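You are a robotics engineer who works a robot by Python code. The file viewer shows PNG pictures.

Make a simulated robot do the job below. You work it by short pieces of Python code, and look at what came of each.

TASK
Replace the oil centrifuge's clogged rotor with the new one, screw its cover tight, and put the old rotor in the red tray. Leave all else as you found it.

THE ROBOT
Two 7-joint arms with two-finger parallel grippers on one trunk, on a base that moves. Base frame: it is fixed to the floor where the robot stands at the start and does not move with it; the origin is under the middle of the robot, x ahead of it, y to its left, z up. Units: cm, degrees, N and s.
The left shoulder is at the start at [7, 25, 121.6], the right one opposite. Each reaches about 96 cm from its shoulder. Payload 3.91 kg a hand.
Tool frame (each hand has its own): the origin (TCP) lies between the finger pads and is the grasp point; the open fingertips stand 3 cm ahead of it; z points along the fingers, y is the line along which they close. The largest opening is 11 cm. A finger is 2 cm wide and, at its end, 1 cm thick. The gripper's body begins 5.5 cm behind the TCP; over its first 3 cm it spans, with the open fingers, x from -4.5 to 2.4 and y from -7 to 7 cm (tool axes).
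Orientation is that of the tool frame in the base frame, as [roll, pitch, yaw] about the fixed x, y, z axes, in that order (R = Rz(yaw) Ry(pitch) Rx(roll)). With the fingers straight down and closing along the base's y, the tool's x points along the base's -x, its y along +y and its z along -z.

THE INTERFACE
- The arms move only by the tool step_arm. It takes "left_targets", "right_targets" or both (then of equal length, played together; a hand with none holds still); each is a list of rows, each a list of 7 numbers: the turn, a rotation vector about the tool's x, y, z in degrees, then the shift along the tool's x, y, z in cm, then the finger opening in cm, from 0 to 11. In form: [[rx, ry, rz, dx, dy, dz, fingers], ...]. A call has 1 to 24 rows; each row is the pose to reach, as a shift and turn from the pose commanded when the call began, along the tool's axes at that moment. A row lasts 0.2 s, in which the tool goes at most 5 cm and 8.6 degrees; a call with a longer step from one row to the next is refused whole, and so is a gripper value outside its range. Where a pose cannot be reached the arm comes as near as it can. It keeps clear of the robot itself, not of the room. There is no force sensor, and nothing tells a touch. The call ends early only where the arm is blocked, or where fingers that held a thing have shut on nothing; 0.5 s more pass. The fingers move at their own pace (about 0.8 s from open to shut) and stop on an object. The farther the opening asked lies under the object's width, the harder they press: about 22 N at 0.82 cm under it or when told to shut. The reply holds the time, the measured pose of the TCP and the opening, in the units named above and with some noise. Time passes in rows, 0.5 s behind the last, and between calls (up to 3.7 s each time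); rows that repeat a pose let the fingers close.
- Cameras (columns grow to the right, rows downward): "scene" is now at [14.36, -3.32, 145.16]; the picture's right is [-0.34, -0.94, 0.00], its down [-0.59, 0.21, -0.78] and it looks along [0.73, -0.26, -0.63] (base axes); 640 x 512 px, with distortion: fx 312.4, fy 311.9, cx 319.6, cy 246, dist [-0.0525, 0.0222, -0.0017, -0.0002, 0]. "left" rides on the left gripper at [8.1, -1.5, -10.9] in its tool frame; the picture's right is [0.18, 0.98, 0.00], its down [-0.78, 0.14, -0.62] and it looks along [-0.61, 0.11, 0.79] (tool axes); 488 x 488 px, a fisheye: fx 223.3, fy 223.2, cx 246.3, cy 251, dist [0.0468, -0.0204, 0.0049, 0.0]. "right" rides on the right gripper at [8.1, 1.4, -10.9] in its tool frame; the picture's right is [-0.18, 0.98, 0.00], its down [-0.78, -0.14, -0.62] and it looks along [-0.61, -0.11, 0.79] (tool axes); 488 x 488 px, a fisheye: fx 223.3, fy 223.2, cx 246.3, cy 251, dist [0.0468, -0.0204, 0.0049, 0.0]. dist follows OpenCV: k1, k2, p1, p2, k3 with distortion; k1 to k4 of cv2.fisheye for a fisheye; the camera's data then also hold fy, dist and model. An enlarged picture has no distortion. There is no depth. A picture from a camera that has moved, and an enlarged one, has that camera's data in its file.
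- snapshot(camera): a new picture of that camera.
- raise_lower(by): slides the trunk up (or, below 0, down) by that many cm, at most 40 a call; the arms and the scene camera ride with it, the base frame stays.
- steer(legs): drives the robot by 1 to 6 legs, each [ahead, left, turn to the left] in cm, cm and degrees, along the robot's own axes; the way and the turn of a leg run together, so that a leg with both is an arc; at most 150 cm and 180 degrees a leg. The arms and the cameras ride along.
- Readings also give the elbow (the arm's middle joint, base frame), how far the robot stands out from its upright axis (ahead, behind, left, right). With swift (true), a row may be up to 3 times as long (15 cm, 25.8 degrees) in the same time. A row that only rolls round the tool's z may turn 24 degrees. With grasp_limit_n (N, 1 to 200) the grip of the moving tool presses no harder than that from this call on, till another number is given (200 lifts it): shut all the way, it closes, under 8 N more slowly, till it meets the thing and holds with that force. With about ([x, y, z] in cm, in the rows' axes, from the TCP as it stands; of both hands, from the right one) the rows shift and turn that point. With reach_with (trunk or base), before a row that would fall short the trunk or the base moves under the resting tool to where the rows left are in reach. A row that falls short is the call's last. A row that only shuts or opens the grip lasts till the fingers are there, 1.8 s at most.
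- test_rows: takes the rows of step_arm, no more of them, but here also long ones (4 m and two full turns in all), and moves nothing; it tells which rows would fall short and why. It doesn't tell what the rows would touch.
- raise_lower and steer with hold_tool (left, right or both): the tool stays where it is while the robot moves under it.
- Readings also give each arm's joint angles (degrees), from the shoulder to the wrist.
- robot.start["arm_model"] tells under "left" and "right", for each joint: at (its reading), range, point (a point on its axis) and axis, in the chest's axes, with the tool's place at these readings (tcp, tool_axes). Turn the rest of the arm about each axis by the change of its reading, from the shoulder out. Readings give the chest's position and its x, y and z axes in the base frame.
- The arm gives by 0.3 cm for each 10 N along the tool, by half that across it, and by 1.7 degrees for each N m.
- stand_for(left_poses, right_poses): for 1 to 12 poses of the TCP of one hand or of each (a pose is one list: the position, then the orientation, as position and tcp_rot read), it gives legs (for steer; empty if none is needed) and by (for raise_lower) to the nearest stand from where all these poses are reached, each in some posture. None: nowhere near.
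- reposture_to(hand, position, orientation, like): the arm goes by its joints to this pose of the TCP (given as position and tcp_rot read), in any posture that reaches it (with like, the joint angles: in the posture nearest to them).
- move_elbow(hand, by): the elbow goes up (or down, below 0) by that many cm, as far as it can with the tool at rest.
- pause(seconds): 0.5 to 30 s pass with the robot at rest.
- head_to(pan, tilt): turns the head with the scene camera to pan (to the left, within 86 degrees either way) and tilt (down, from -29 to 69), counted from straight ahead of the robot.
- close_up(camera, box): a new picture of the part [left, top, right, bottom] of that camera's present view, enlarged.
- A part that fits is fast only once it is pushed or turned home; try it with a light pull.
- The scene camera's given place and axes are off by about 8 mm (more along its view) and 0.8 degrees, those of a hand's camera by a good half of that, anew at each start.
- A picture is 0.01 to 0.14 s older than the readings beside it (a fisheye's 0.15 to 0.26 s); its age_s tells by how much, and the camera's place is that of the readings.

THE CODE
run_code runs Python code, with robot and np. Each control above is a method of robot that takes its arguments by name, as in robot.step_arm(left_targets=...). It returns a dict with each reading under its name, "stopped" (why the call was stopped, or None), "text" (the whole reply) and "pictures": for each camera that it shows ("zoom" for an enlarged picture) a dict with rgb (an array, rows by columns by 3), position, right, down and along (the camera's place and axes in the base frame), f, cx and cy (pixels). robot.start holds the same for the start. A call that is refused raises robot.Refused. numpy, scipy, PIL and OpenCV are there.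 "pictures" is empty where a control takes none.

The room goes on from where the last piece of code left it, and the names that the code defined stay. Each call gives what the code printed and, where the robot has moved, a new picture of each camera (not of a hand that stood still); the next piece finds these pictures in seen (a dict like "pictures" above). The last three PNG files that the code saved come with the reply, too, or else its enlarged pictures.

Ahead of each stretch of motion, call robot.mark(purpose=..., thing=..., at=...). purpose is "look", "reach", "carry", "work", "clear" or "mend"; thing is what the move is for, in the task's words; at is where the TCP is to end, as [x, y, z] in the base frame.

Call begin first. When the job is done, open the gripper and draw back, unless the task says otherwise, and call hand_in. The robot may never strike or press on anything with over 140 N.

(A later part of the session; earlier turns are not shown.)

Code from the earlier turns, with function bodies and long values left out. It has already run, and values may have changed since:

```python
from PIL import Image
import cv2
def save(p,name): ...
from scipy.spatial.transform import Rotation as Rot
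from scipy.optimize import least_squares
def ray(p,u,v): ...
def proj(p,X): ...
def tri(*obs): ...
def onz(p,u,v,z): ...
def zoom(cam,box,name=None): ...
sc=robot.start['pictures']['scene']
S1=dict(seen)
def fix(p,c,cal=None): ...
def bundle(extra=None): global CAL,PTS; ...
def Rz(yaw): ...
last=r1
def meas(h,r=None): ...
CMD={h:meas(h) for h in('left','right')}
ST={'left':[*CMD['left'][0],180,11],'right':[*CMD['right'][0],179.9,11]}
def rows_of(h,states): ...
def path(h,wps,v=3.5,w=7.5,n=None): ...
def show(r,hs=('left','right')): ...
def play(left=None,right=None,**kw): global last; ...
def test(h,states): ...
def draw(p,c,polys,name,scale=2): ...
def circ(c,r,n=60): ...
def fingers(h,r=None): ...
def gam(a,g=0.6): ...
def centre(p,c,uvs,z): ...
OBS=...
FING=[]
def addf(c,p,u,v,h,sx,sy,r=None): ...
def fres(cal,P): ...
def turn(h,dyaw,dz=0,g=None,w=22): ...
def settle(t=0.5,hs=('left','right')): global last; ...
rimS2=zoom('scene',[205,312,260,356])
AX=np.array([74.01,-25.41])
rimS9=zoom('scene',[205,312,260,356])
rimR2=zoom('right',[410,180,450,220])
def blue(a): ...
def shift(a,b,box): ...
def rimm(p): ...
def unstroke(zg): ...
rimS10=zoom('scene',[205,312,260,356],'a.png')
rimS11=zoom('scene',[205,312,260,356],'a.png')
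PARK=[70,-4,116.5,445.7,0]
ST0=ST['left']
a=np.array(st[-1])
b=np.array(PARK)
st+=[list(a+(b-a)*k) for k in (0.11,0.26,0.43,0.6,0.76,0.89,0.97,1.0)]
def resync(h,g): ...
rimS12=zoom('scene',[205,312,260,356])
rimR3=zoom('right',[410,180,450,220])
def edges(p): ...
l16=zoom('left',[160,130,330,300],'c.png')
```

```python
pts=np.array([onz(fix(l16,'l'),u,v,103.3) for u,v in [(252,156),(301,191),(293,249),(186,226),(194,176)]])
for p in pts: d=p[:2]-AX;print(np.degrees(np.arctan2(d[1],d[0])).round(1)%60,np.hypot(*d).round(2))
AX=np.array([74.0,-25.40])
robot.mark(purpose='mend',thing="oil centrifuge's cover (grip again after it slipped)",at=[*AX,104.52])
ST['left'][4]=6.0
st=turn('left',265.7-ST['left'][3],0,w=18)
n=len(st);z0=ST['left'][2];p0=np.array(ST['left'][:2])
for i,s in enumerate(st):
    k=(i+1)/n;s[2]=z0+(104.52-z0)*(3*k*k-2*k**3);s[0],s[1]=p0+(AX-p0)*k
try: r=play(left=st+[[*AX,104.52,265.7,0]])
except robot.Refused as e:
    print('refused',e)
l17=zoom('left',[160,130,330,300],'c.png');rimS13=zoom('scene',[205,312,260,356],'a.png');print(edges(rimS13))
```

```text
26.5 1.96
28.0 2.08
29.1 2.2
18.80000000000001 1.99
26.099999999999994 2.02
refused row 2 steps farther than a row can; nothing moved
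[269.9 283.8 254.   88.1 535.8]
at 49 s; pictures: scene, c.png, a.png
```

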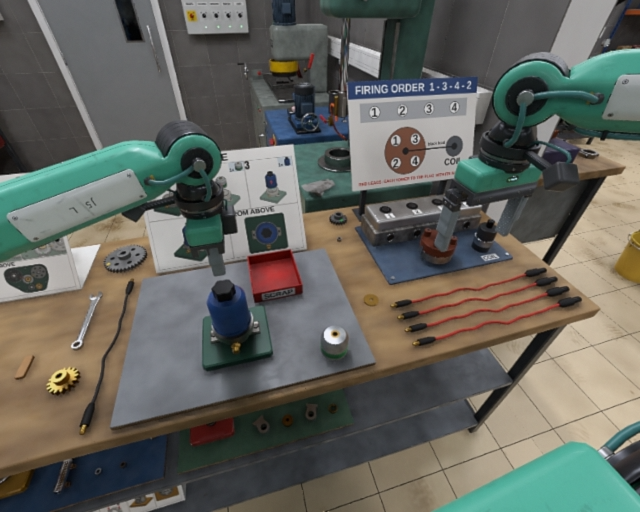

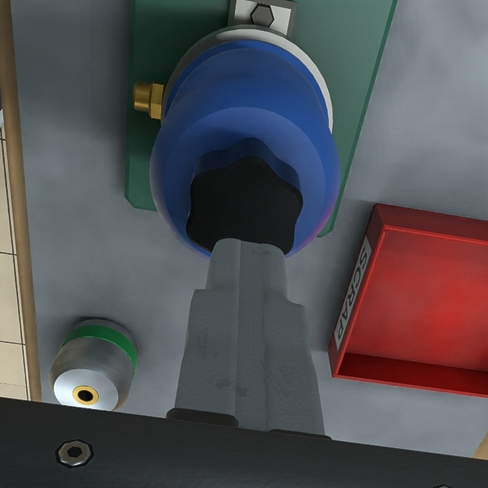

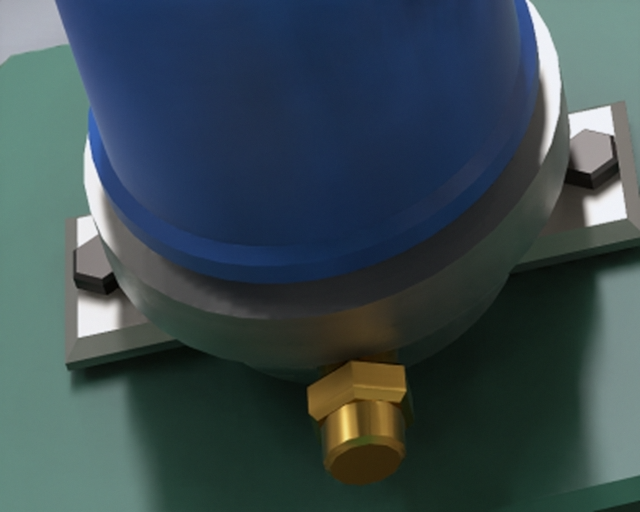

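```python
x0,y0,z0,w0,_=ST['left']
st=[[x0,y0,z0,w,6.0] for w in (435,415,395,375,355,335,318,306)]
for k,w in zip((0.12,0.35,0.6,0.82,0.95,1),(298,290,282,274.5,268.5,265.7)):
    st.append([x0+(AX[0]-x0)*k,y0+(AX[1]-y0)*k,z0+(104.52-z0)*k,w,6.0])
r=play(left=st+[[*AX,104.52,265.7,0]])
l17=zoom('left',[160,130,330,300],'c.png');rimS13=zoom('scene',[205,312,260,356],'a.png');print(edges(rimS13))
```

```text
t 52.2 stopped None
  left [74.04, -25.51, 104.58] [-179.9, 0.0, -94.3] grip 3.52 j [87.6, 18.1, -83.1, 94.0, -92.0, 96.1, -18.4] cmd [ 74.   -25.4  104.52 265.7    0.  ]
[269.9 283.9 253.8  88.1 535.7]
at 52 s; pictures: scene, left, c.png, a.png
```

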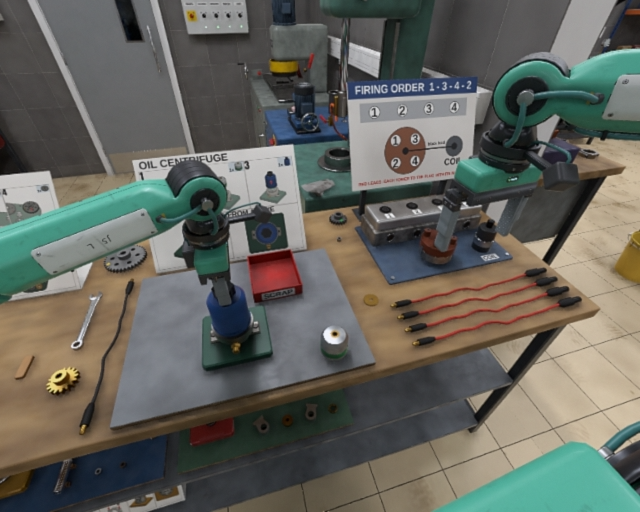

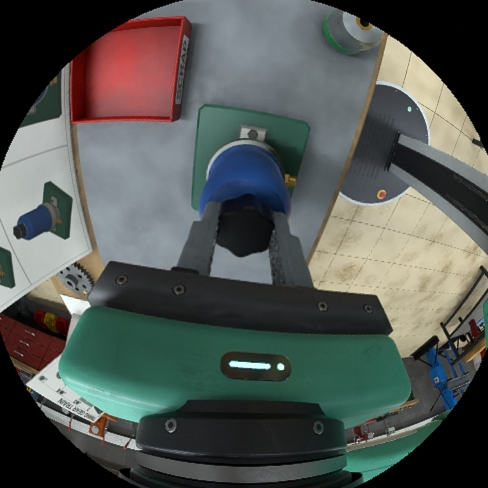

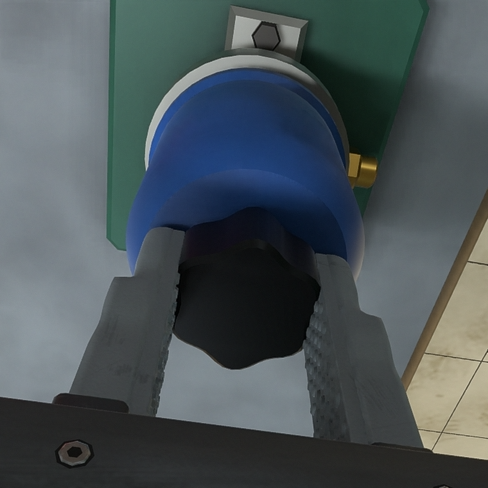

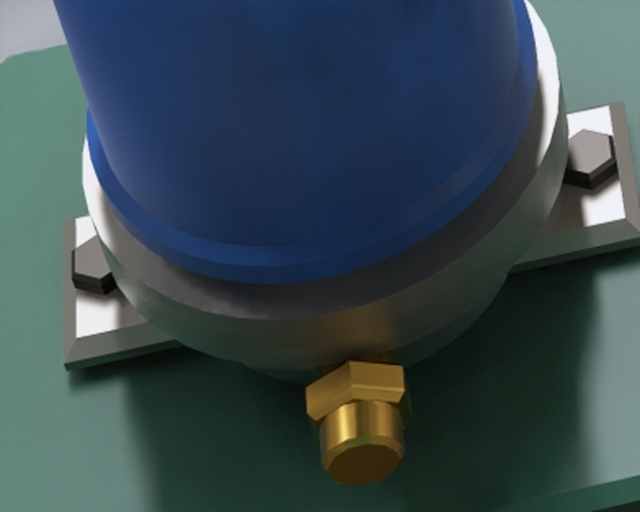

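```python
robot.mark(purpose='carry',thing="oil centrifuge's cover (twist and lift off)",at=[*AX,115])
r=play(left=turn('left',64,1.3,w=8))
l18=zoom('left',[160,130,330,300],'c.png');rimS14=zoom('scene',[205,312,260,356],'a.png');rimR4=zoom('right',[410,180,450,220],'b.png')
```

```text
t 54.9 stopped None
  left [73.85, -25.43, 105.83] [-179.7, 0.3, -30.1] grip 4.02 j [88.1, 17.8, -81.9, 93.9, -91.5, 97.8, 45.9] cmd [ 74.   -25.4  105.82 329.7    0.  ]
at 55 s; pictures: scene, left, c.png, a.png, b.png
```

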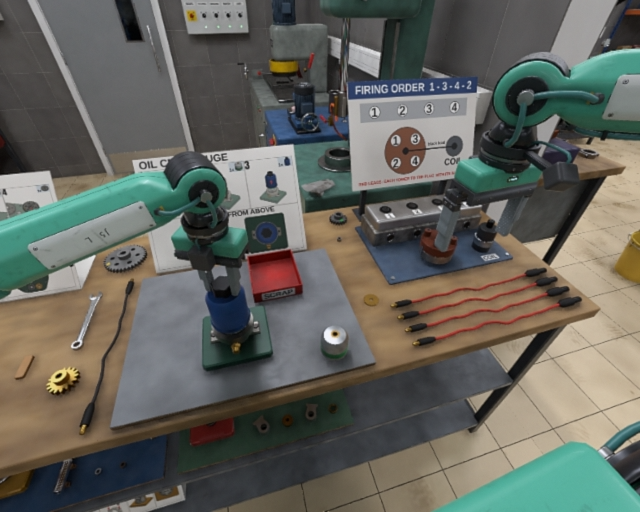

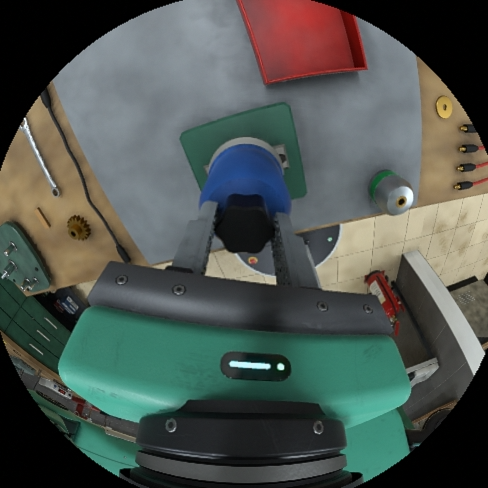

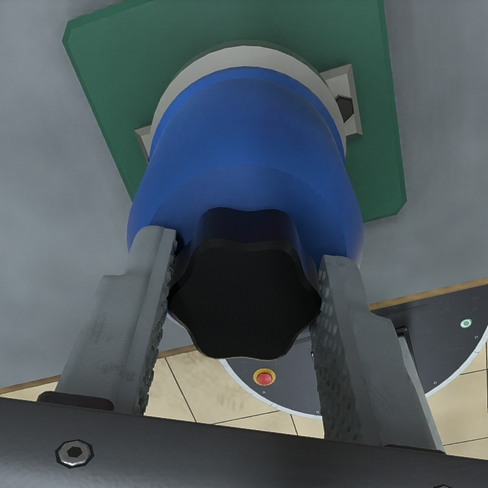

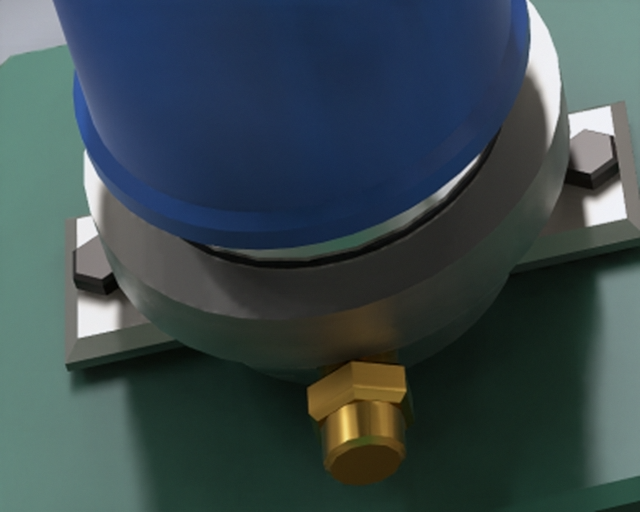

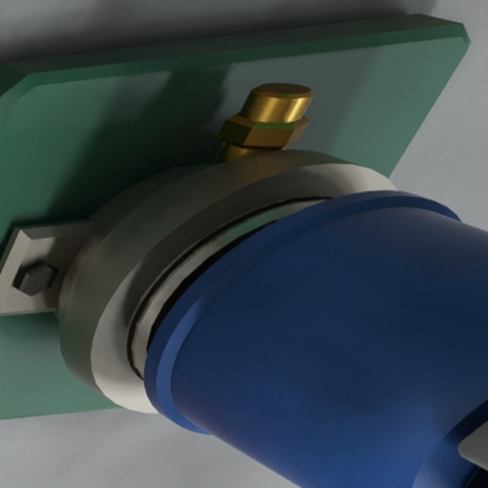

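```python
r=play(left=[[*AX,z,329.7,0] for z in (105.95,106.15,106.4,106.65,106.9,107.0)])
l19=zoom('left',[160,130,330,300],'c.png');rimS15=zoom('scene',[205,312,260,356],'a.png');rimR5=zoom('right',[410,180,450,220],'b.png')
```

```text
t 56.4 stopped None
  left [73.92, -25.47, 106.93] [-179.8, 0.3, -30.1] grip 4.02 j [89.0, 17.7, -81.3, 93.8, -90.6, 98.6, 46.0] cmd [ 74.  -25.4 107.  329.7   0. ]
at 56 s; pictures: scene, left, c.png, a.png, b.png
```

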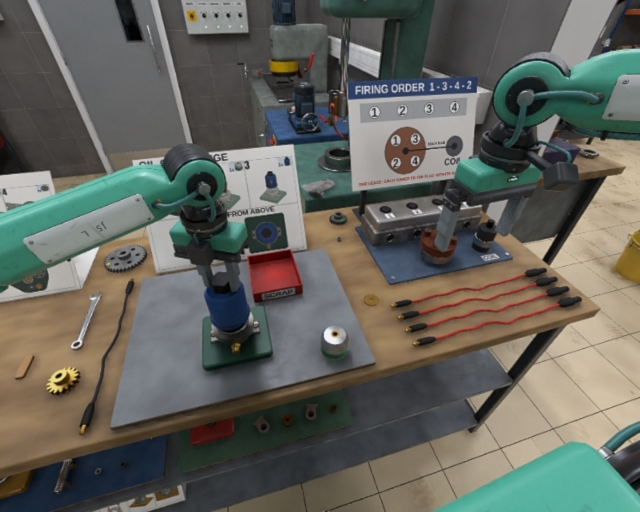

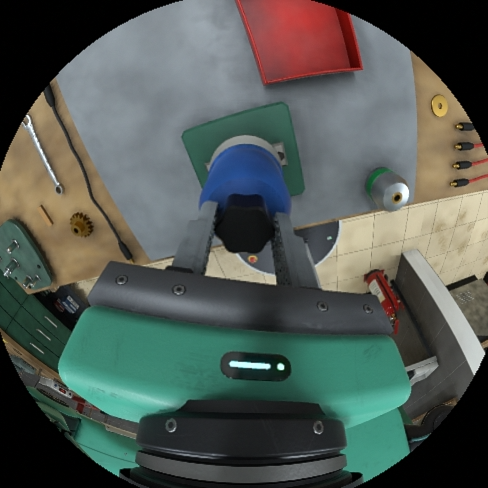

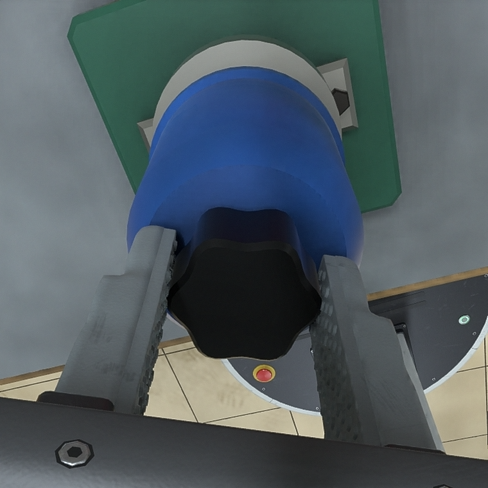

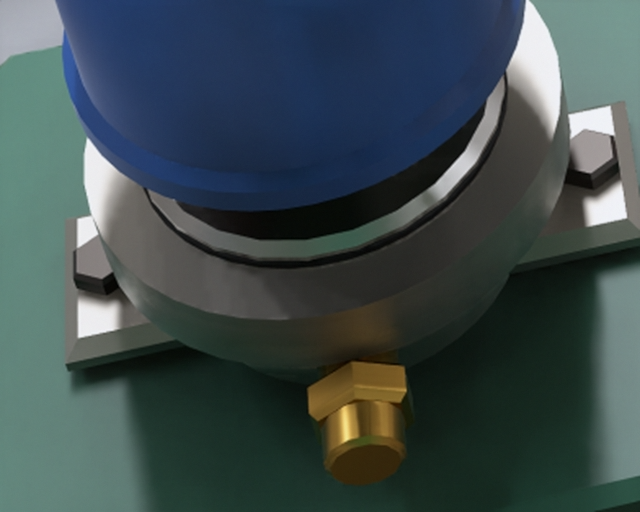

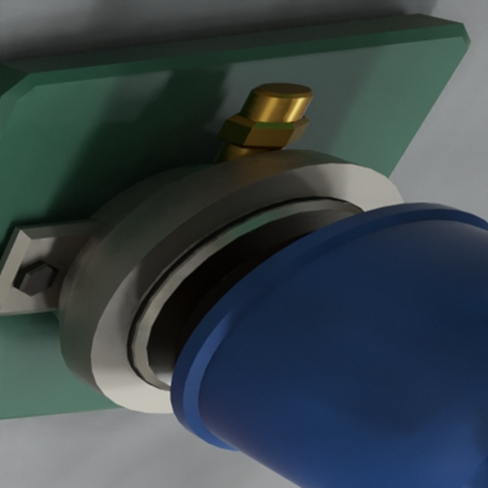

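```python
r=play(left=path('left',[[*AX,115.6,329.7,0]],v=1.0))
l20=zoom('left',[160,130,330,300],'c.png');s9=zoom('scene',[170,255,320,375],'a.png');r9=zoom('right',[390,160,485,255],'b.png')
```

```text
t 58.9 stopped None
  left [73.9, -25.43, 115.57] [-179.8, 0.3, -30.1] grip 4.02 j [98.3, 16.9, -80.6, 90.7, -82.0, 101.8, 45.2] cmd [ 74.  -25.4 115.6 329.7   0. ]
at 59 s; pictures: scene, left, c.png, a.png, b.png
```

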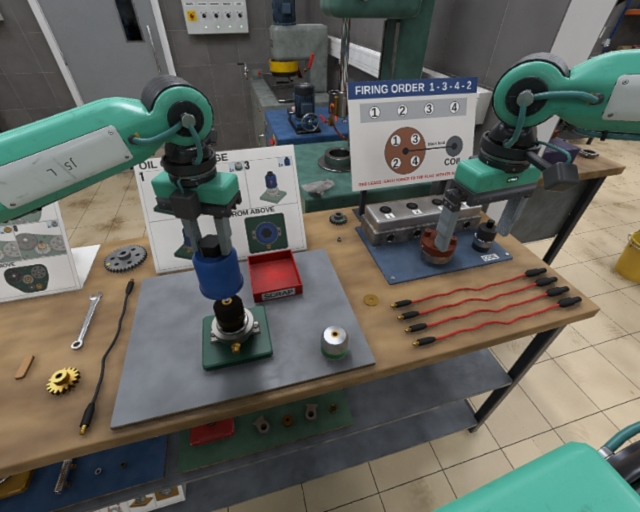

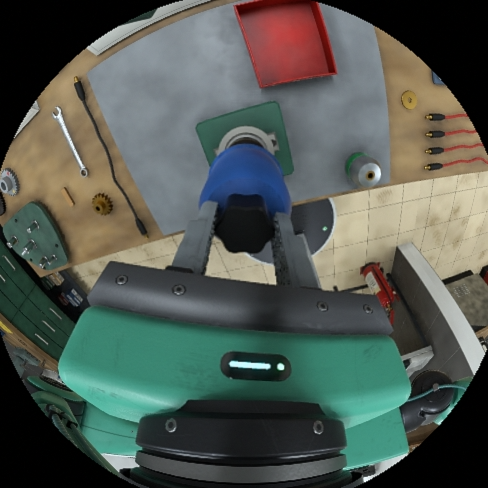

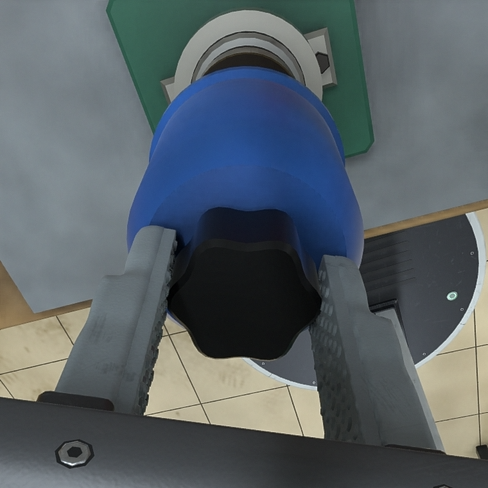

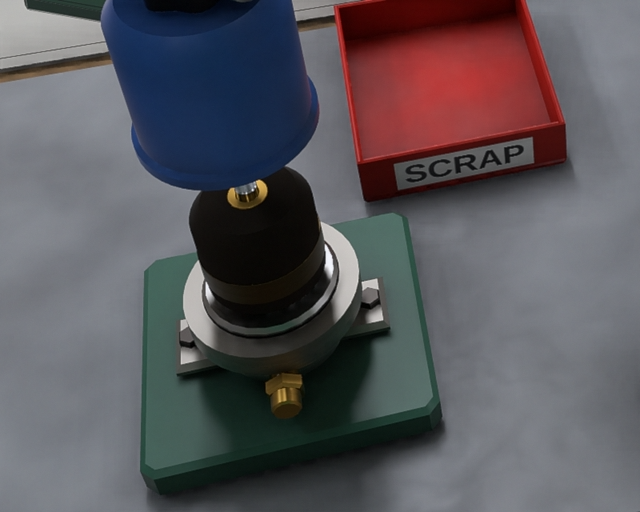

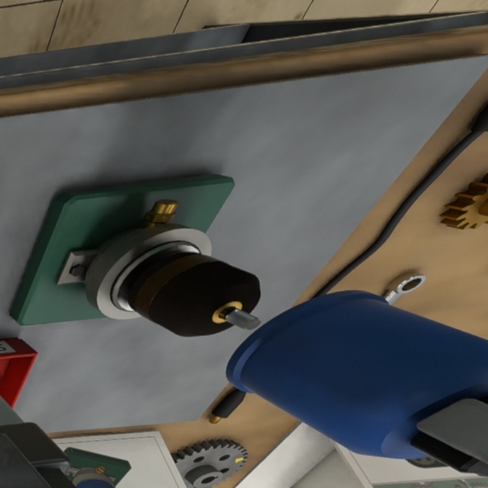

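```python
print('old top',tri((fix(s9,'s'),247,194),(fix(r9,'r'),227,312)))
o,d=ray(fix(r9,'r'),253,323);t=(AX[1]-o[1])/d[1];print('spindle top',o+t*d)
PARK=[72,-4,116,329.7,0]
robot.mark(purpose='reach',thing="old rotor (cover held aside)",at=[*AX,106.5])
sl=path('left',[PARK],n=13);sr=path('right',[[71,-33,113,180,8.5],[*AX,106.5,180,8.5]],n=16)
sl+= [sl[-1]]*(len(sr)-len(sl))
print(robot.test_rows(left_targets=rows_of('left',sl),right_targets=rows_of('right',sr))['text'])
r=play(left=sl,right=sr)
settle()
r10=zoom('right',[160,110,330,280],'a.png');s10=zoom('scene',[180,265,305,365],'b.png')
```

```text
old top (array([ 73.98, -25.34,  99.63]), [0.07, 0.07])
spindle top [ 73.90356698 -25.4        101.57289442]
right hand would fall short: row 11, 12, 13, 14, 15, 16 (row 11: joint 1, 2 at its end (1 is at the shoulder); short by 3.3 cm and 0.0 degrees; the last pose is in reach with the trunk moved by 20.0 cm; with reach_with the robot looks for a place from which the rows are in reach)
t 62.3 stopped None
  left [71.87, -5.33, 115.73] [-179.8, 0.3, -30.2] grip 4.02 j [98.9, 44.1, -80.3, 105.9, -79.5, 103.6, 33.6] cmd [ 72.   -4.  116.  329.7   0. ]
  right [69.66, -36.54, 114.25] [179.8, 0.3, 179.8] grip 8.65 j [-66.0, 146.4, 79.0, 107.5, -70.6, 86.4, -108.6] cmd [ 74.  -25.4 106.5 180.    8.5]
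t 62.8 stopped None
  left [71.86, -5.32, 115.75] [-179.8, 0.2, -30.1] grip 4.02 j [98.9, 44.1, -80.3, 106.0, -79.5, 103.6, 33.6] cmd [ 72.   -4.  116.  329.7   0. ]
  right [69.67, -36.55, 114.25] [179.8, 0.2, 179.8] grip 8.65 j [-66.0, 146.4, 79.0, 107.5, -70.6, 86.4, -108.6] cmd [ 74.  -25.4 106.5 180.    8.5]
at 63 s; pictures: scene, right, left, a.png, b.png
```

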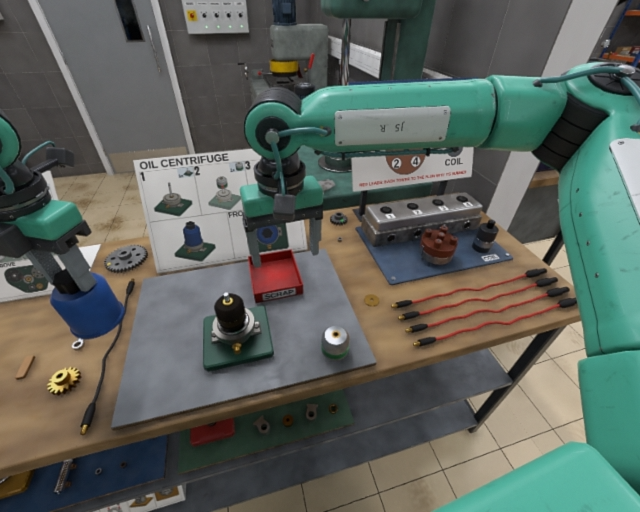

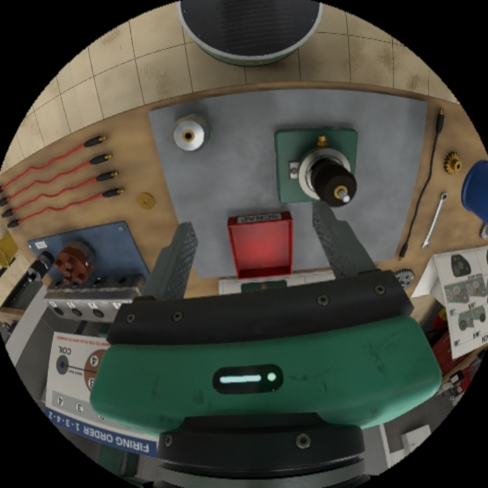

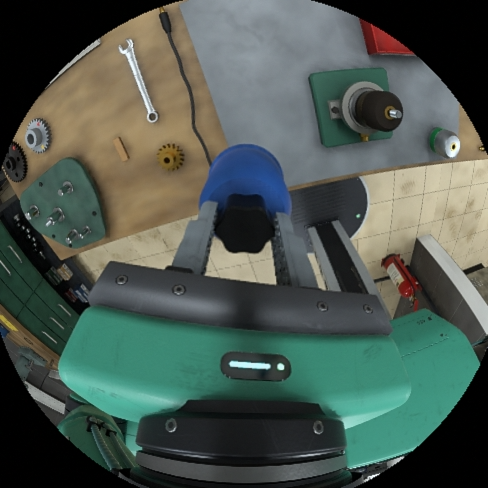

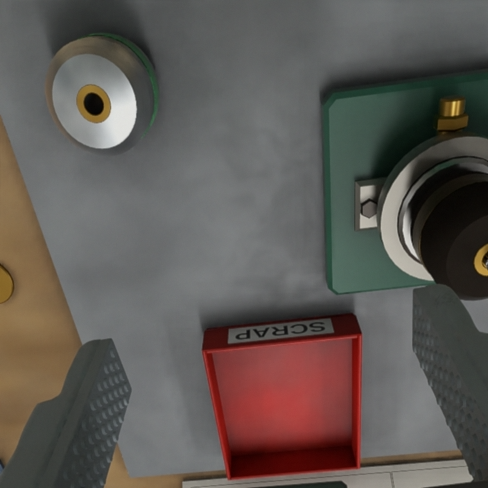

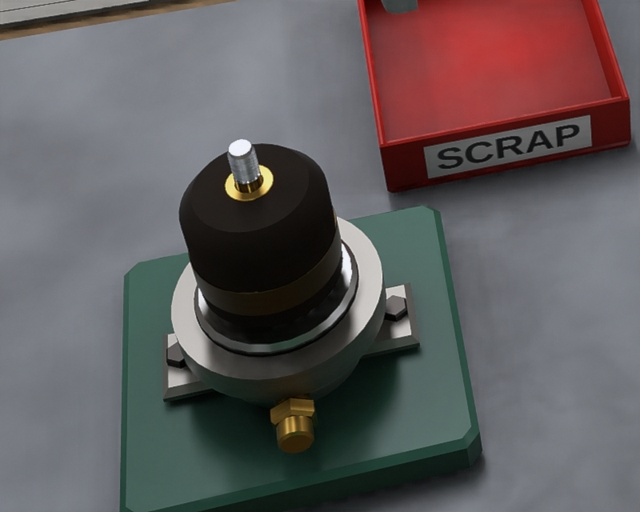

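```python
print(r['text'])
resync('left',0);resync('right',8.5)
AM=robot.start['arm_model']
def fk(h,q,r=None):
    m=AM[h];T=np.eye(4);el=None
    for i in range(7):
        R=Rot.from_rotvec(np.array(m['axis'][i])/np.linalg.norm(m['axis'][i])*np.radians(q[i]-m['at'][i])).as_matrix();p=np.array(m['point'][i])
        if i==3: el=T[:3,:3]@p+T[:3,3]
        A=np.eye(4);A[:3,:3]=R;A[:3,3]=p-R@p;T=T@A
    r=r or last;C=np.array(r['chest axes']).T;c=np.array(r['chest position'])
    return c+C@(T[:3,:3]@m['tcp']+T[:3,3]),C@T[:3,:3]@np.array(m['tool_axes']).T,c+C@el
print(fk('right',last['right_joint angles']))
def ik(h,pos,yaw,ez,q0):
    def res(q):
        p,R,e=fk(h,q);return np.r_[p-pos,(Rot.from_matrix(R)*Rz(yaw).inv()).as_rotvec(degrees=True),0.3*(e[2]-ez),1e-3*(q-q0)]
    s=least_squares(res,q0);return s.x,s.cost
q=np.array(last['right_joint angles']);p=np.array(last['right_position'])
for ez in np.arange(last['right_elbow'][2],112,-3):
    q,c=ik('right',p,180,ez,q);print(round(ez),q.round(0),round(c,3),fk('right',q)[2].round(0))
for pos in ([74,-25.4,107],[74,-25.4,98],[90,-37.5,92],[64.8,-44.2,91]):
    for ez in (128,122,116):
        qq,c=ik('right',np.array(pos),180,ez,q);print(pos,ez,qq.round(0),round(c,3),fk('right',qq)[2].round(0))
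```

```text
time_s: 62.3
left_position: [71.87, -5.33, 115.73]
left_tcp_rot: [-179.8, 0.3, -30.2]
left_grip_width: 4.02
left_joint angles: [98.9, 44.1, -80.3, 105.9, -79.5, 103.6, 33.6]
left_elbow: [53.72, 25.95, 126.23]
right_position: [69.66, -36.54, 114.25]
right_tcp_rot: [179.8, 0.3, 179.8]
right_grip_width: 8.65
right_joint angles: [-66.0, 146.4, 79.0, 107.5, -70.6, 86.4, -108.6]
right_elbow: [55.23, -71.02, 135.03]
right hand out of reach, approached as far as the arm can: row 11 (row 11: joint 1, 2 at its end (1 is at the shoulder); short by 3.4 cm and 0.0 degrees)
left joints allow a turn about the tool's z of: [200.0, -140.0]
right joints allow a turn about the tool's z of: [280.0, -60.0]
trunk travel left (down, up): [-64.6, 29.4]
robot x, y, heading: [17.26, -25.36, -0.2]
stands out: [65.2, 29.0, 59.0, 52.8]
chest position: [17.4, -25.37, 121.15]
chest axes: [[1.0, -0.0028, -0.0042], [0.0028, 1.0, -0.0004], [0.0042, 0.0004, 1.0]]
head pan, tilt: [-19.6, 38.6]
(array([ 69.26604848, -36.37666809, 114.35731859]), array([[-1.00000403,  0.00259709,  0.00647616],
       [ 0.00261193,  1.00000045,  0.0016025 ],
       [-0.00647151,  0.00163535, -1.00000236]]), array([ 55.46691126, -70.81460064, 134.87259319]))
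135 [ -66.  147.   78.  107.  -70.   86. -110.] 0.0 [ 55. -71. 135.]
132 [ -71.  146.   85.  107.  -74.   91. -108.] 0.0 [ 56. -71. 132.]
129 [ -77.  146.   92.  107.  -77.   96. -107.] 0.0 [ 57. -71. 129.]
126 [ -82.  146.   99.  107.  -80.  101. -106.] 0.0 [ 58. -71. 126.]
123 [ -88.  147.  106.  107.  -83.  106. -105.] 0.0 [ 59. -70. 123.]
120 [ -93.  149.  113.  107.  -87.  111. -105.] 0.0 [ 59. -69. 120.]
117 [ -98.  151.  119.  107.  -90.  116. -104.] 0.0 [ 59. -68. 117.]
114 [-103.  154.  126.  107.  -94.  121. -105.] 0.0 [ 60. -67. 114.]
[74, -25.4, 107] 128 [ -80.  163.   84.   93.  -80.   86. -106.] 0.002 [ 62. -60. 128.]
[74, -25.4, 107] 122 [ -89.  163.   96.   93.  -89.   96. -105.] 0.001 [ 63. -60. 122.]
[74, -25.4, 107] 116 [ -99.  165.  108.   93.  -98.  106. -105.] 0.0 [ 63. -59. 116.]
[74, -25.4, 98] 128 [ -79.  165.   70.   93.  -80.   72. -106.] 0.003 [ 62. -59. 128.]
[74, -25.4, 98] 122 [ -88.  163.   82.   93.  -89.   82. -105.] 0.002 [ 63. -60. 122.]
[74, -25.4, 98] 116 [ -98.  162.   94.   93.  -97.   92. -105.] 0.001 [ 62. -61. 116.]
[90, -37.5, 92] 128 [ -78.  169.   46.   62.  -56.   61. -142.] 0.008 [ 63. -56. 128.]
[90, -37.5, 92] 122 [ -88.  163.   68.   62.  -77.   72. -137.] 0.005 [ 63. -60. 122.]
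[90, -37.5, 92] 116 [ -98.  161.   88.   62.  -94.   82. -136.] 0.003 [ 62. -61. 116.]
[64.8, -44.2, 91] 128 [ -75.  140.   54.  119.  -93.   61. -105.] 0.005 [ 55. -75. 128.]
[64.8, -44.2, 91] 122 [ -87.  135.   68.  119.  -98.   72. -106.] 0.003 [ 53. -77. 122.]
[64.8, -44.2, 91] 116 [-100.  133.   84.  119. -103.   81. -108.] 0.002 [ 52. -78. 116.]
at 63 s; pictures: none, as the robot has not moved
```

```python
q0=np.array(last['right_joint angles'])
tgt=np.array([73,-29,113.0])
q1,c=ik('right',tgt,180,124,np.array([92,17,-84,93,-89,96,-105.]));print(q1.round(1),c)
for k in np.linspace(0,1,11):
    p,R,e=fk('right',q0+(q1-q0)*k);print(round(k,1),p.round(0),R[:,2].round(2),e.round(0))
sc2=seen['scene']
print('card2',tri((fix(sc,'s'),398,68),(fix(sc2,'s'),348,79)),tri((fix(sc,'s'),398,160),(fix(sc2,'s'),352,190)))
print('card1',tri((fix(sc,'s'),352,120),(fix(S1['scene'],'s'),293,146)),tri((fix(sc,'s'),227,128),(fix(sc2,'s'),132,160)))
```

```text
[  93.6   21.8  -78.6   96.   -85.2  102.2 -105.1] 5.830718180642411e-05
0.0 [ 69. -36. 114.] [ 0.01  0.   -1.  ] [ 55. -71. 135.]
0.1 [ 72. -52. 119.] [ 0.1  -0.11 -0.99] [ 47. -78. 139.]
0.2 [ 71. -66. 122.] [ 0.13 -0.13 -0.98] [ 37. -84. 139.]
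0.3 [ 67. -76. 121.] [ 0.14 -0.05 -0.99] [ 30. -88. 134.]
0.4 [ 64. -81. 115.] [ 0.14  0.1  -0.99] [ 26. -90. 126.]
0.5 [ 64. -79. 109.] [ 0.12  0.29 -0.95] [ 27. -90. 118.]
0.6 [ 68. -72. 105.] [ 0.06  0.44 -0.9 ] [ 32. -88. 111.]
0.7 [ 72. -61. 104.] [-0.03  0.5  -0.86] [ 40. -84. 108.]
0.8 [ 75. -49. 106.] [-0.12  0.45 -0.89] [ 50. -78. 109.]
0.9 [ 75. -38. 110.] [-0.12  0.27 -0.96] [ 57. -71. 115.]
1.0 [ 73. -29. 113.] [ 0. -0. -1.] [ 62. -63. 124.]
card2 (array([117.28, -67.2 , 127.45]), [0.28, 0.28]) (array([106.81, -65.98,  98.95]), [0.25, 0.25])
card1 (array([114.65, -50.21, 112.28]), [0.07, 0.07]) (array([116.54,  -8.42, 113.11]), [0.16, 0.16])
at 63 s; pictures: none, as the robot has not moved
```

```python
robot.mark(purpose='reach',thing="old rotor (change of arm posture on the way)",at=list(tgt))
try:
    last=r=robot.reposture_to(hand='right',position=[72.5,-31,113.5],orientation=[180,0,180],like=[float(x) for x in q1]);print(r['text'])
except robot.Refused as e: print('refused',e)
```

```text
refused it found no way there; nothing moved
at 63 s; pictures: scene
```

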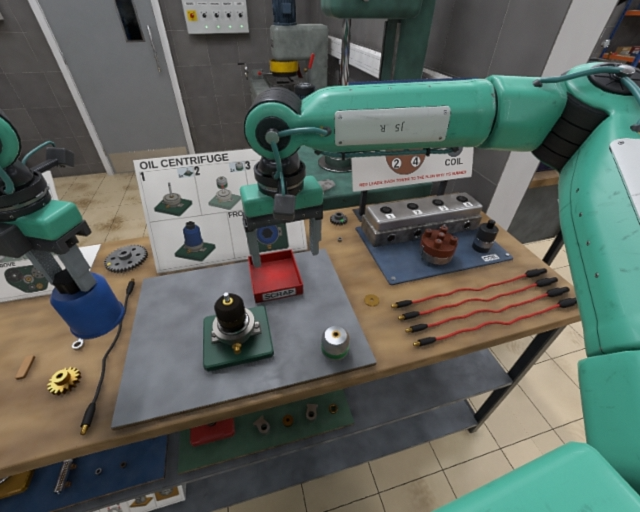

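```python
p0=fk('right',q0)[0];cands=[]
for x in (48,52,56,60,64):
  for y in (-45,-50,-55,-60,-65,-70):
    for z in (108,113,118):
      for ez in (116,122,128):
        t=np.array([x,y,z],float);qq,c=ik('right',t,180,ez,np.array([92,55,-84,120,-89,96,-125.]))
        rg=np.array(AM['right']['range'])
        if c>0.05 or (qq<rg[:,0]+4).any() or (qq>rg[:,1]-4).any() or qq[1]>80: continue
        P=np.array([fk('right',q0+(qq-q0)*k)[0] for k in np.linspace(0,1,15)])
        d=t-p0;k=np.clip((P-p0)@d/(d@d),0,1);dev=np.linalg.norm(P-p0-k[:,None]*d,axis=1).max();sink=min(z,p0[2])-P[:,2].min()
        L=np.linalg.norm(np.diff(P,axis=0),axis=1).sum()+np.linalg.norm(t-[74,-25,107])
        if dev<19.5 and sink<4.7: cands.append((round(L),x,y,z,ez,round(dev,1),round(sink,1),round(P[:,2].min()),qq.round(1)))
cands.sort(key=lambda a:a[0])
for c in cands[:15]:print(c)
```

```text
(97, 52, -60, 108, 116, np.float64(16.0), np.float64(-0.0), 108, array([  46.8,   77.7,  -30.9,  139.9,  -82.7,  106.9, -121.4]))
(100, 52, -55, 113, 122, np.float64(18.4), np.float64(0.4), 113, array([  89.7,   72.1,  -66.6,  139.6,  -72. ,  104.7, -110.2]))
(100, 56, -60, 108, 116, np.float64(16.5), np.float64(0.0), 108, array([  57.7,   74.2,  -42.9,  133.8,  -85.1,  107. , -123.4]))
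(100, 56, -65, 108, 116, np.float64(14.2), np.float64(-0.0), 108, array([  38.7,   79.3,  -23.7,  130.8,  -86.2,  107.1, -133.1]))
(101, 56, -55, 113, 122, np.float64(19.2), np.float64(0.9), 112, array([  90.1,   68.8,  -69.1,  133.5,  -75.2,  104.9, -113.5]))
(104, 52, -55, 118, 128, np.float64(18.3), np.float64(0.0), 114, array([ 117.1,   71.5,  -87.5,  136.2,  -63.2,  102.7, -112.2]))
(104, 56, -55, 118, 128, np.float64(19.2), np.float64(0.0), 114, array([ 113.5,   68.3,  -86.9,  130.4,  -66.8,  102.9, -115.2]))
(104, 56, -60, 113, 122, np.float64(16.4), np.float64(0.4), 113, array([  90.2,   76.6,  -69.8,  131.8,  -76. ,  104.9, -123.2]))
(104, 60, -60, 108, 116, np.float64(18.2), np.float64(0.2), 108, array([  64.3,   70.5,  -50.2,  127.4,  -87.3,  107.1, -125.8]))
(105, 60, -65, 108, 116, np.float64(15.1), np.float64(0.0), 108, array([  54.2,   75.7,  -39.7,  124.6,  -88.2,  107.2, -134.7]))
(106, 60, -60, 113, 122, np.float64(17.9), np.float64(1.0), 112, array([  90.4,   72.4,  -71.5,  125.5,  -78.7,  105.1, -125.6]))
(106, 60, -70, 108, 116, np.float64(13.9), np.float64(-0.0), 108, array([  38.9,   79.3,  -24.1,  120.9,  -89.4,  107.2, -143.5]))
(107, 56, -60, 108, 122, np.float64(19.0), np.float64(0.1), 108, array([  92.5,   78.6,  -81.7,  133.8,  -82.1,   97.3, -124.5]))
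(110, 56, -60, 118, 128, np.float64(16.9), np.float64(0.0), 114, array([ 125.1,   75.1,  -99.9,  128.7,  -67.7,  102.9, -124.8]))
(110, 60, -60, 118, 128, np.float64(18.1), np.float64(0.0), 114, array([ 117.9,   71.3,  -94.9,  122.6,  -70.6,  103. , -127. ]))
at 63 s; pictures: none, as the robot has not moved
```

```python
t=np.array([56,-58,113.]);qq,c=ik('right',t,180,122,np.array([90,72,-69,132,-75,105,-118.]))
robot.mark(purpose='mend',thing="old rotor (change the arm's posture to reach it)",at=list(t))
try:
    last=r=robot.reposture_to(hand='right',position=[float(x) for x in t],orientation=[180,0,180],like=[float(x) for x in qq]);print(r['text'])
    resync('right',8.5)
    sr=path('right',[[72,-30,111,180,8.5],[*AX,106.5,180,8.5]],n=15)
    test('right',sr)
except robot.Refused as e: print('refused',e)
```

```text
time_s: 69.3
left_position: [71.95, -5.5, 116.03]
left_tcp_rot: [-179.8, 0.3, -30.2]
left_grip_width: 4.02
left_joint angles: [98.8, 44.1, -80.4, 105.9, -79.6, 103.4, 33.5]
left_elbow: [53.71, 25.41, 126.21]
right_position: [55.87, -58.06, 113.05]
right_tcp_rot: [180.0, -0.2, 180.0]
right_grip_width: 8.65
right_joint angles: [86.6, 73.0, -65.1, 133.2, -75.6, 106.3, -118.1]
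right_elbow: [37.44, -88.34, 121.16]
trunk travel left (down, up): [-64.6, 29.4]
robot x, y, heading: [17.26, -25.36, -0.2]
stands out: [65.2, 29.0, 58.9, 70.4]
chest position: [17.27, -25.48, 121.24]
chest axes: [[1.0, -0.0029, -0.0035], [0.0029, 1.0, 0.0004], [0.0035, -0.0004, 1.0]]
head pan, tilt: [-19.6, 38.6]
every row is in reach
at 69 s; pictures: scene, right
```

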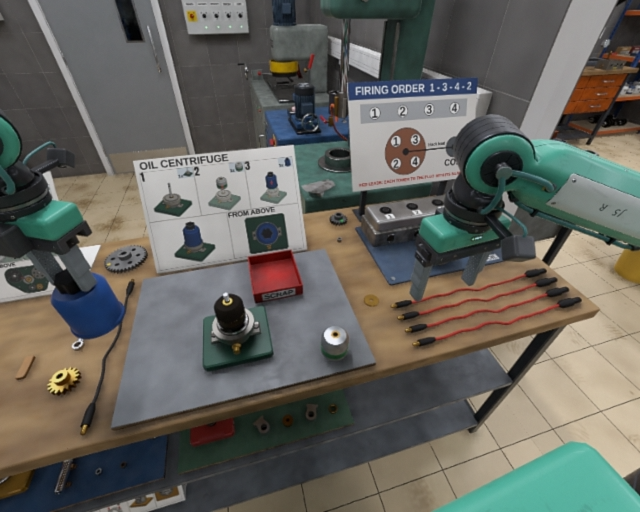

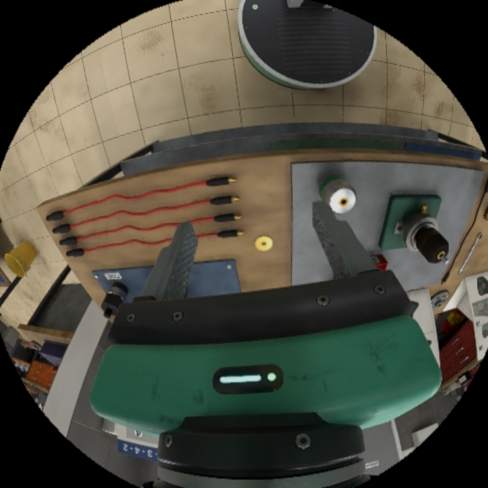

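```python
ST['right']=[56,-58,113,180,8.5];CMD['right']=(np.array([56,-58,113.]),Rz(180))
def ok(**S):
    t=robot.test_rows(**{h+'_targets':rows_of(h,s) for h,s in S.items()})['text']
    if 'every row is in reach' not in t: raise RuntimeError(t)
sr=path('right',[[71,-31,111,180,8.5],[*AX,106,180,8.5],[*AX,100,180,8.5]],n=19)
print(np.round(sr[-8:],1));ok(right=sr)
robot.mark(purpose='reach',thing="old rotor",at=[*AX,98])
r=play(right=sr);settle()
r11=zoom('right',[160,130,330,300],'a.png');s11=zoom('scene',[180,265,305,365],'b.png');l21=zoom('left',[325,65,425,165],'c.png')
```

```text
[[ 70.8 -31.4 111.1 180.    8.5]
 [ 72.2 -28.7 110.  180.    8.5]
 [ 73.6 -26.1 107.8 180.    8.5]
 [ 74.  -25.4 105.5 180.    8.5]
 [ 74.  -25.4 103.3 180.    8.5]
 [ 74.  -25.4 101.5 180.    8.5]
 [ 74.  -25.4 100.4 180.    8.5]
 [ 74.  -25.4 100.  180.    8.5]]
t 73.4 stopped None
  right [73.98, -25.28, 100.0] [-179.9, -0.2, 179.9] grip 8.65 j [86.7, 17.5, -88.2, 93.6, -93.1, 91.0, -104.1] cmd [ 74.  -25.4 100.  180.    8.5]
t 73.9 stopped None
  left [71.88, -5.37, 115.91] [-179.8, 0.2, -30.1] grip 4.02 j [99.7, 44.1, -81.0, 105.9, -79.0, 103.3, 33.6] cmd [ 71.86  -5.32 115.75 329.9    0.  ]
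  right [73.98, -25.27, 100.02] [-179.9, -0.3, 180.0] grip 8.65 j [86.7, 17.5, -88.2, 93.7, -93.1, 91.0, -104.1] cmd [ 74.  -25.4 100.  180.    8.5]
at 74 s; pictures: scene, right, a.png, b.png, c.png
```

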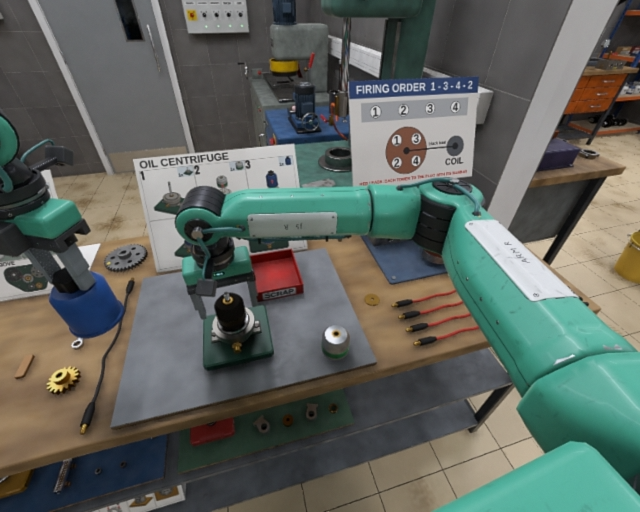

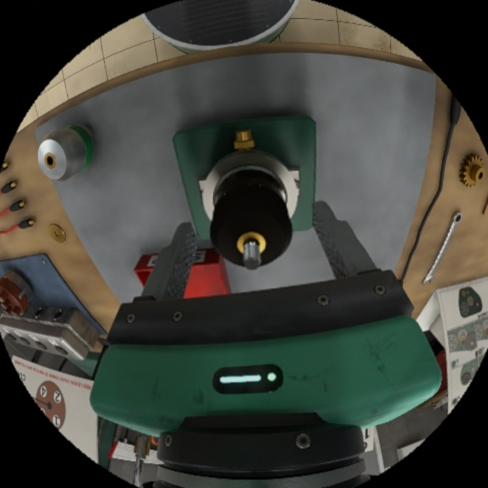

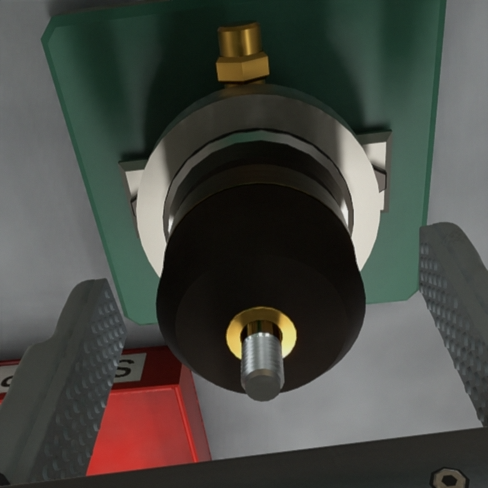

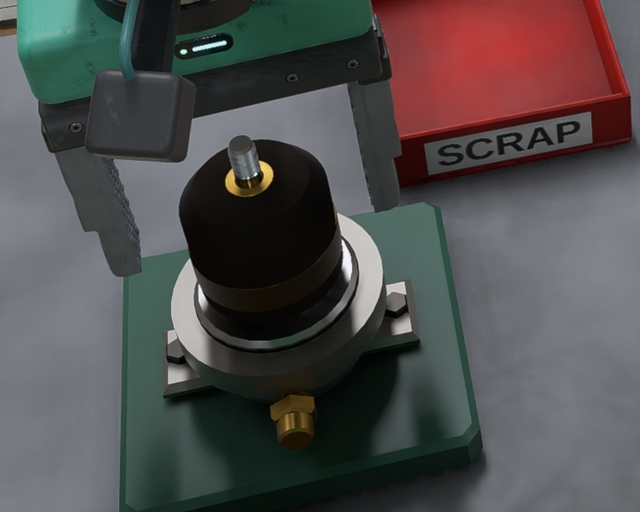

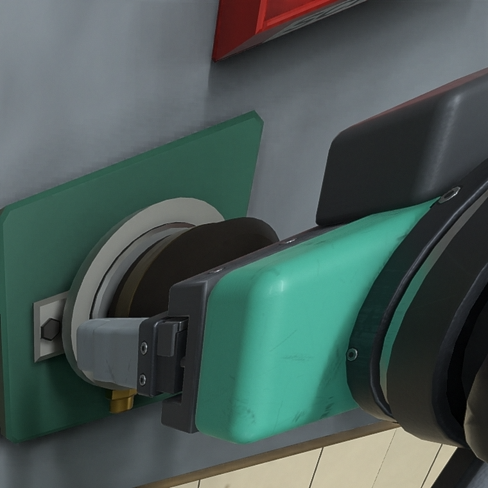

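```python
OBS['tip']=[('r',r11,263.5,387),('s',s11,240,144),('s',s10,239.5,147.5)]
OBS['oldtop']=[('r',r11,261.5,336),('s',s11,249.5,178),('s',s10,249,182),('r',r9,227,312)]
OBS['rotor'].append(('r',r10,93.5,103.5));OBS['boltR']+=[('r',r10,369,208.5),('s',s10,395,305)];OBS['boltL'].append(('l',l21,52,329))
addf('r',r11,420,227,'right',1,1);addf('r',r11,419,281,'right',-1,1);addf('r',r11,105,277,'right',1,-1);addf('r',r11,127,334,'right',-1,-1)
FING=FING[:-4]
bundle(fres)
pl=fingers('right')+[circ(PTS['oldtop'],0.9),circ(PTS['tip'],0.35)]
draw(r11,'r',pl,'a.png');draw(s11,'s',pl,'b.png',1.5);draw(l21,'l',pl,'c.png')
```

```text
cost 25.313864883290265 183
s [ 0.16 -0.14 -0.62 -0.13 -0.18 -0.54]
l [ 0.15  0.21 -0.03 -0.08 -0.21 -0.11]
r [-0.36 -0.18  0.04 -0.29  0.02 -0.03]
knob [ 74.02 -25.3  102.81] [0.08 0.05 0.11] [0.03, 0.02, 0.1, 0.05, 0.03]
boltR [ 73.77 -29.75  90.3 ] [0.08 0.05 0.12] [0.13, 0.07, 0.02, 0.06, 0.15, 0.03]
boltL [ 74.2  -20.85  90.44] [0.04 0.04 0.11] [0.02, 0.09, 0.09, 0.09]
rotor [ 64.8  -44.26  92.57] [0.05 0.05 0.08] [0.03, 0.05, 0.03, 0.03, 0.05, 0.05, 0.06]
matc [ 59.35 -51.34  86.76] [0.05 0.06 0.09] [0.04, 0.03, 0.04, 0.01, 0.04, 0.07]
washer [ 75.5  -58.42  86.15] [0.07 0.08 0.11] [0.05, 0.09, 0.17, 0.06, 0.08, 0.04]
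trayNR [ 82.   -42.62  90.4 ] [0.16 0.12 0.17] [0.02, 0.04, 0.03]
trayNL [ 82.8  -30.69  90.3 ] [0.2  0.09 0.3 ] [0.1, 0.1]
tip [ 73.99 -25.34 101.47] [0.35 0.04 0.38] [0.0, 0.02, 0.02]
oldtop [ 73.96 -25.35  99.59] [0.09 0.04 0.12] [0.03, 0.02, 0.01, 0.06]
at 74 s; pictures: a.png, b.png, c.png
```

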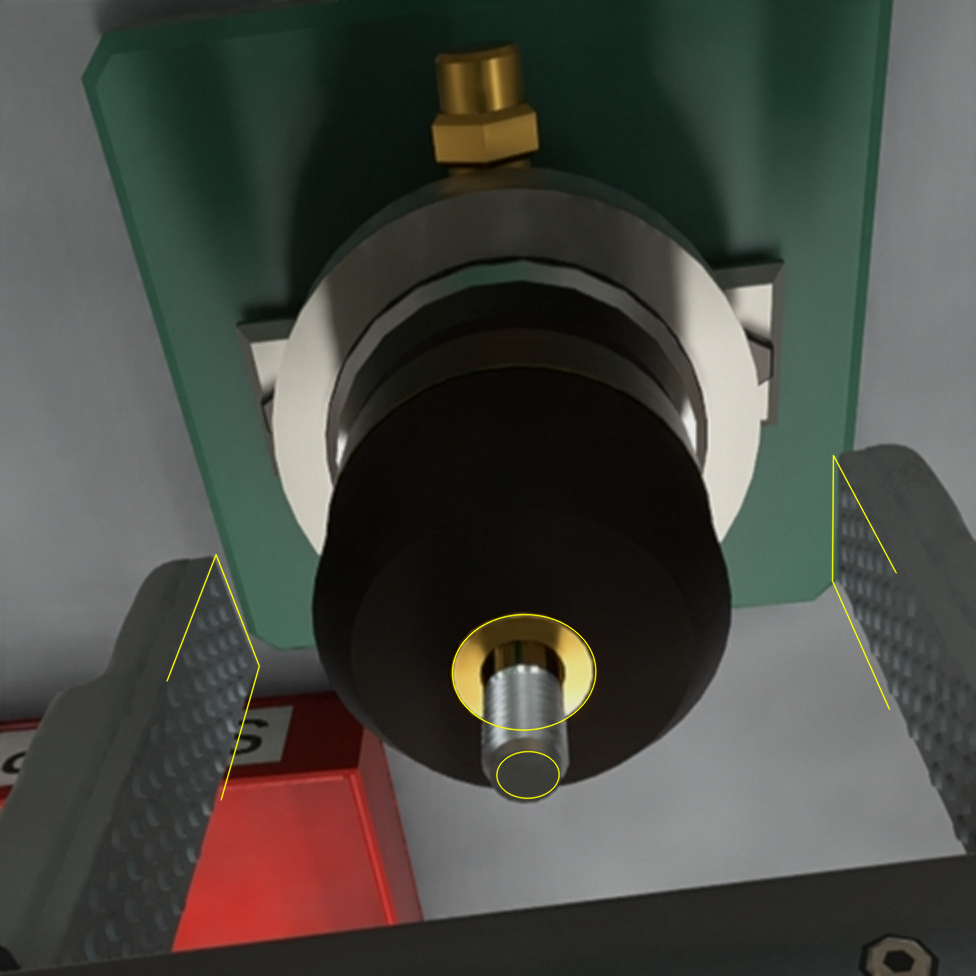

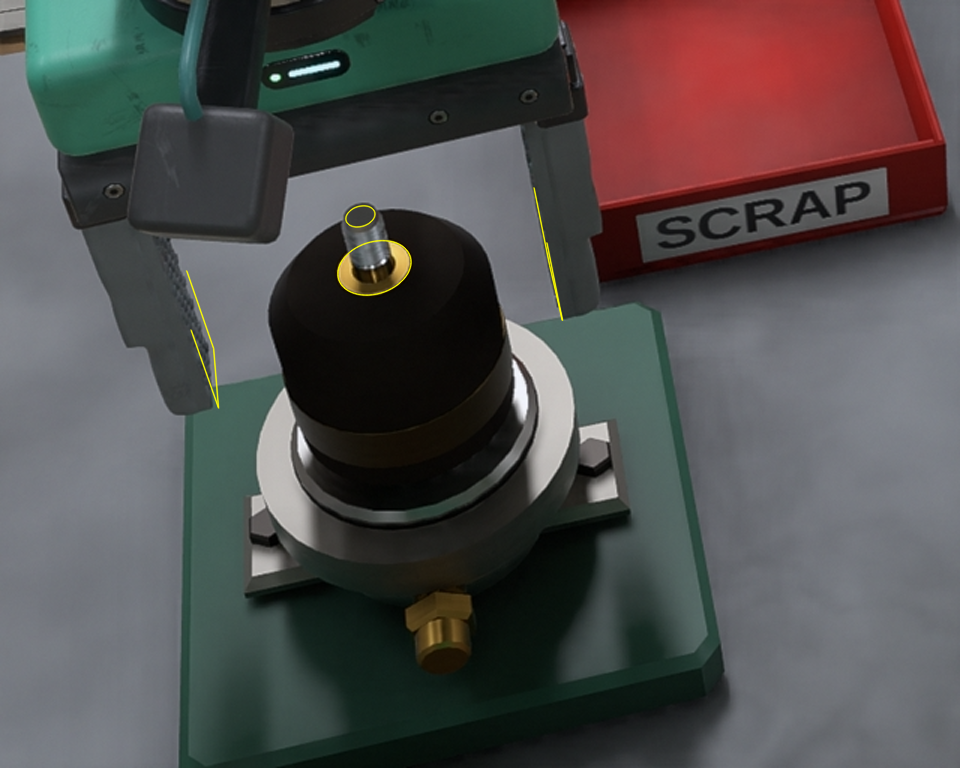

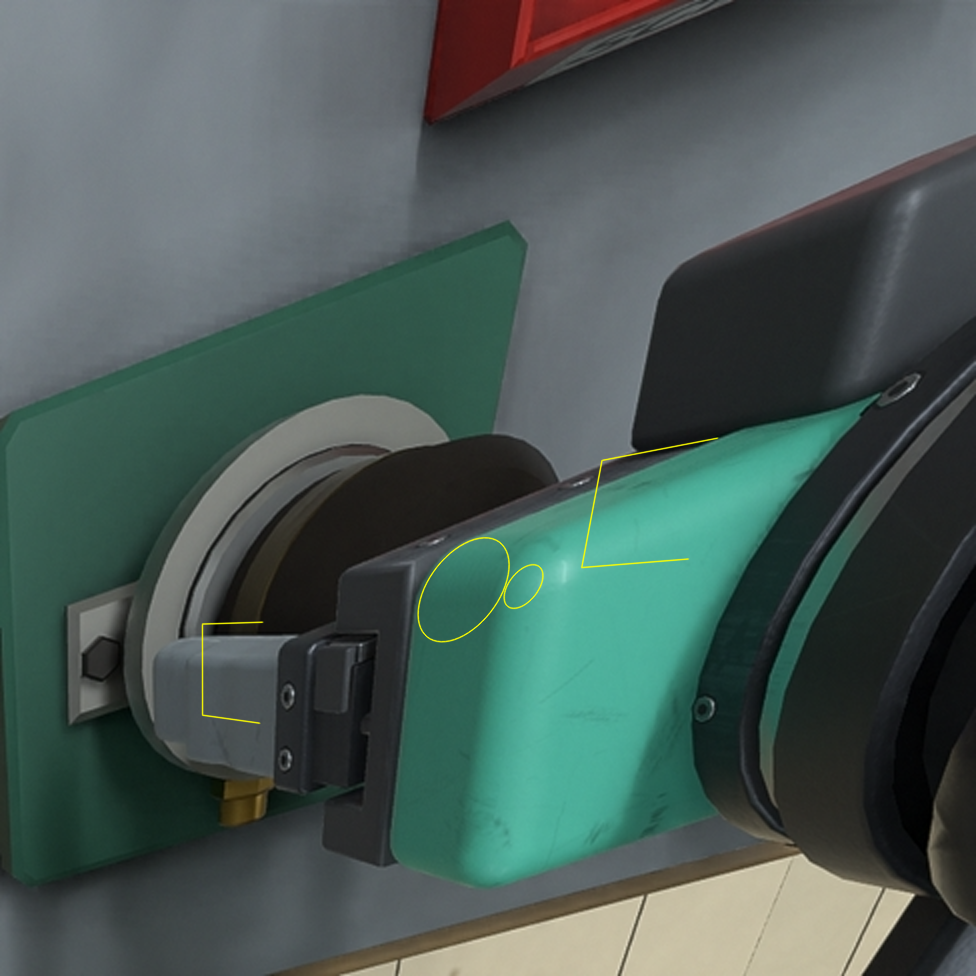

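```python
RX=np.array([74.0,-25.45])
r=play(right=path('right',[[*RX,98.0,180,7.5]],n=3)+[[*RX,98.0,180,0]]);settle(hs=('right',))
rOld=last
r12=zoom('right',[160,130,330,300],'a.png');s12=zoom('scene',[180,265,305,365],'b.png')
```

```text
t 75.7 stopped None
  right [74.05, -25.41, 97.96] [-179.7, -0.1, 179.9] grip 5.66 j [85.3, 17.6, -89.4, 93.6, -94.9, 89.6, -104.1] cmd [ 74.   -25.45  98.   180.     0.  ]
t 76.2 stopped None
  right [74.04, -25.41, 97.96] [-179.7, -0.1, 179.9] grip 5.66 j [85.3, 17.6, -89.4, 93.6, -94.9, 89.6, -104.1] cmd [ 74.   -25.45  98.   180.     0.  ]
at 76 s; pictures: scene, right, a.png, b.png
```

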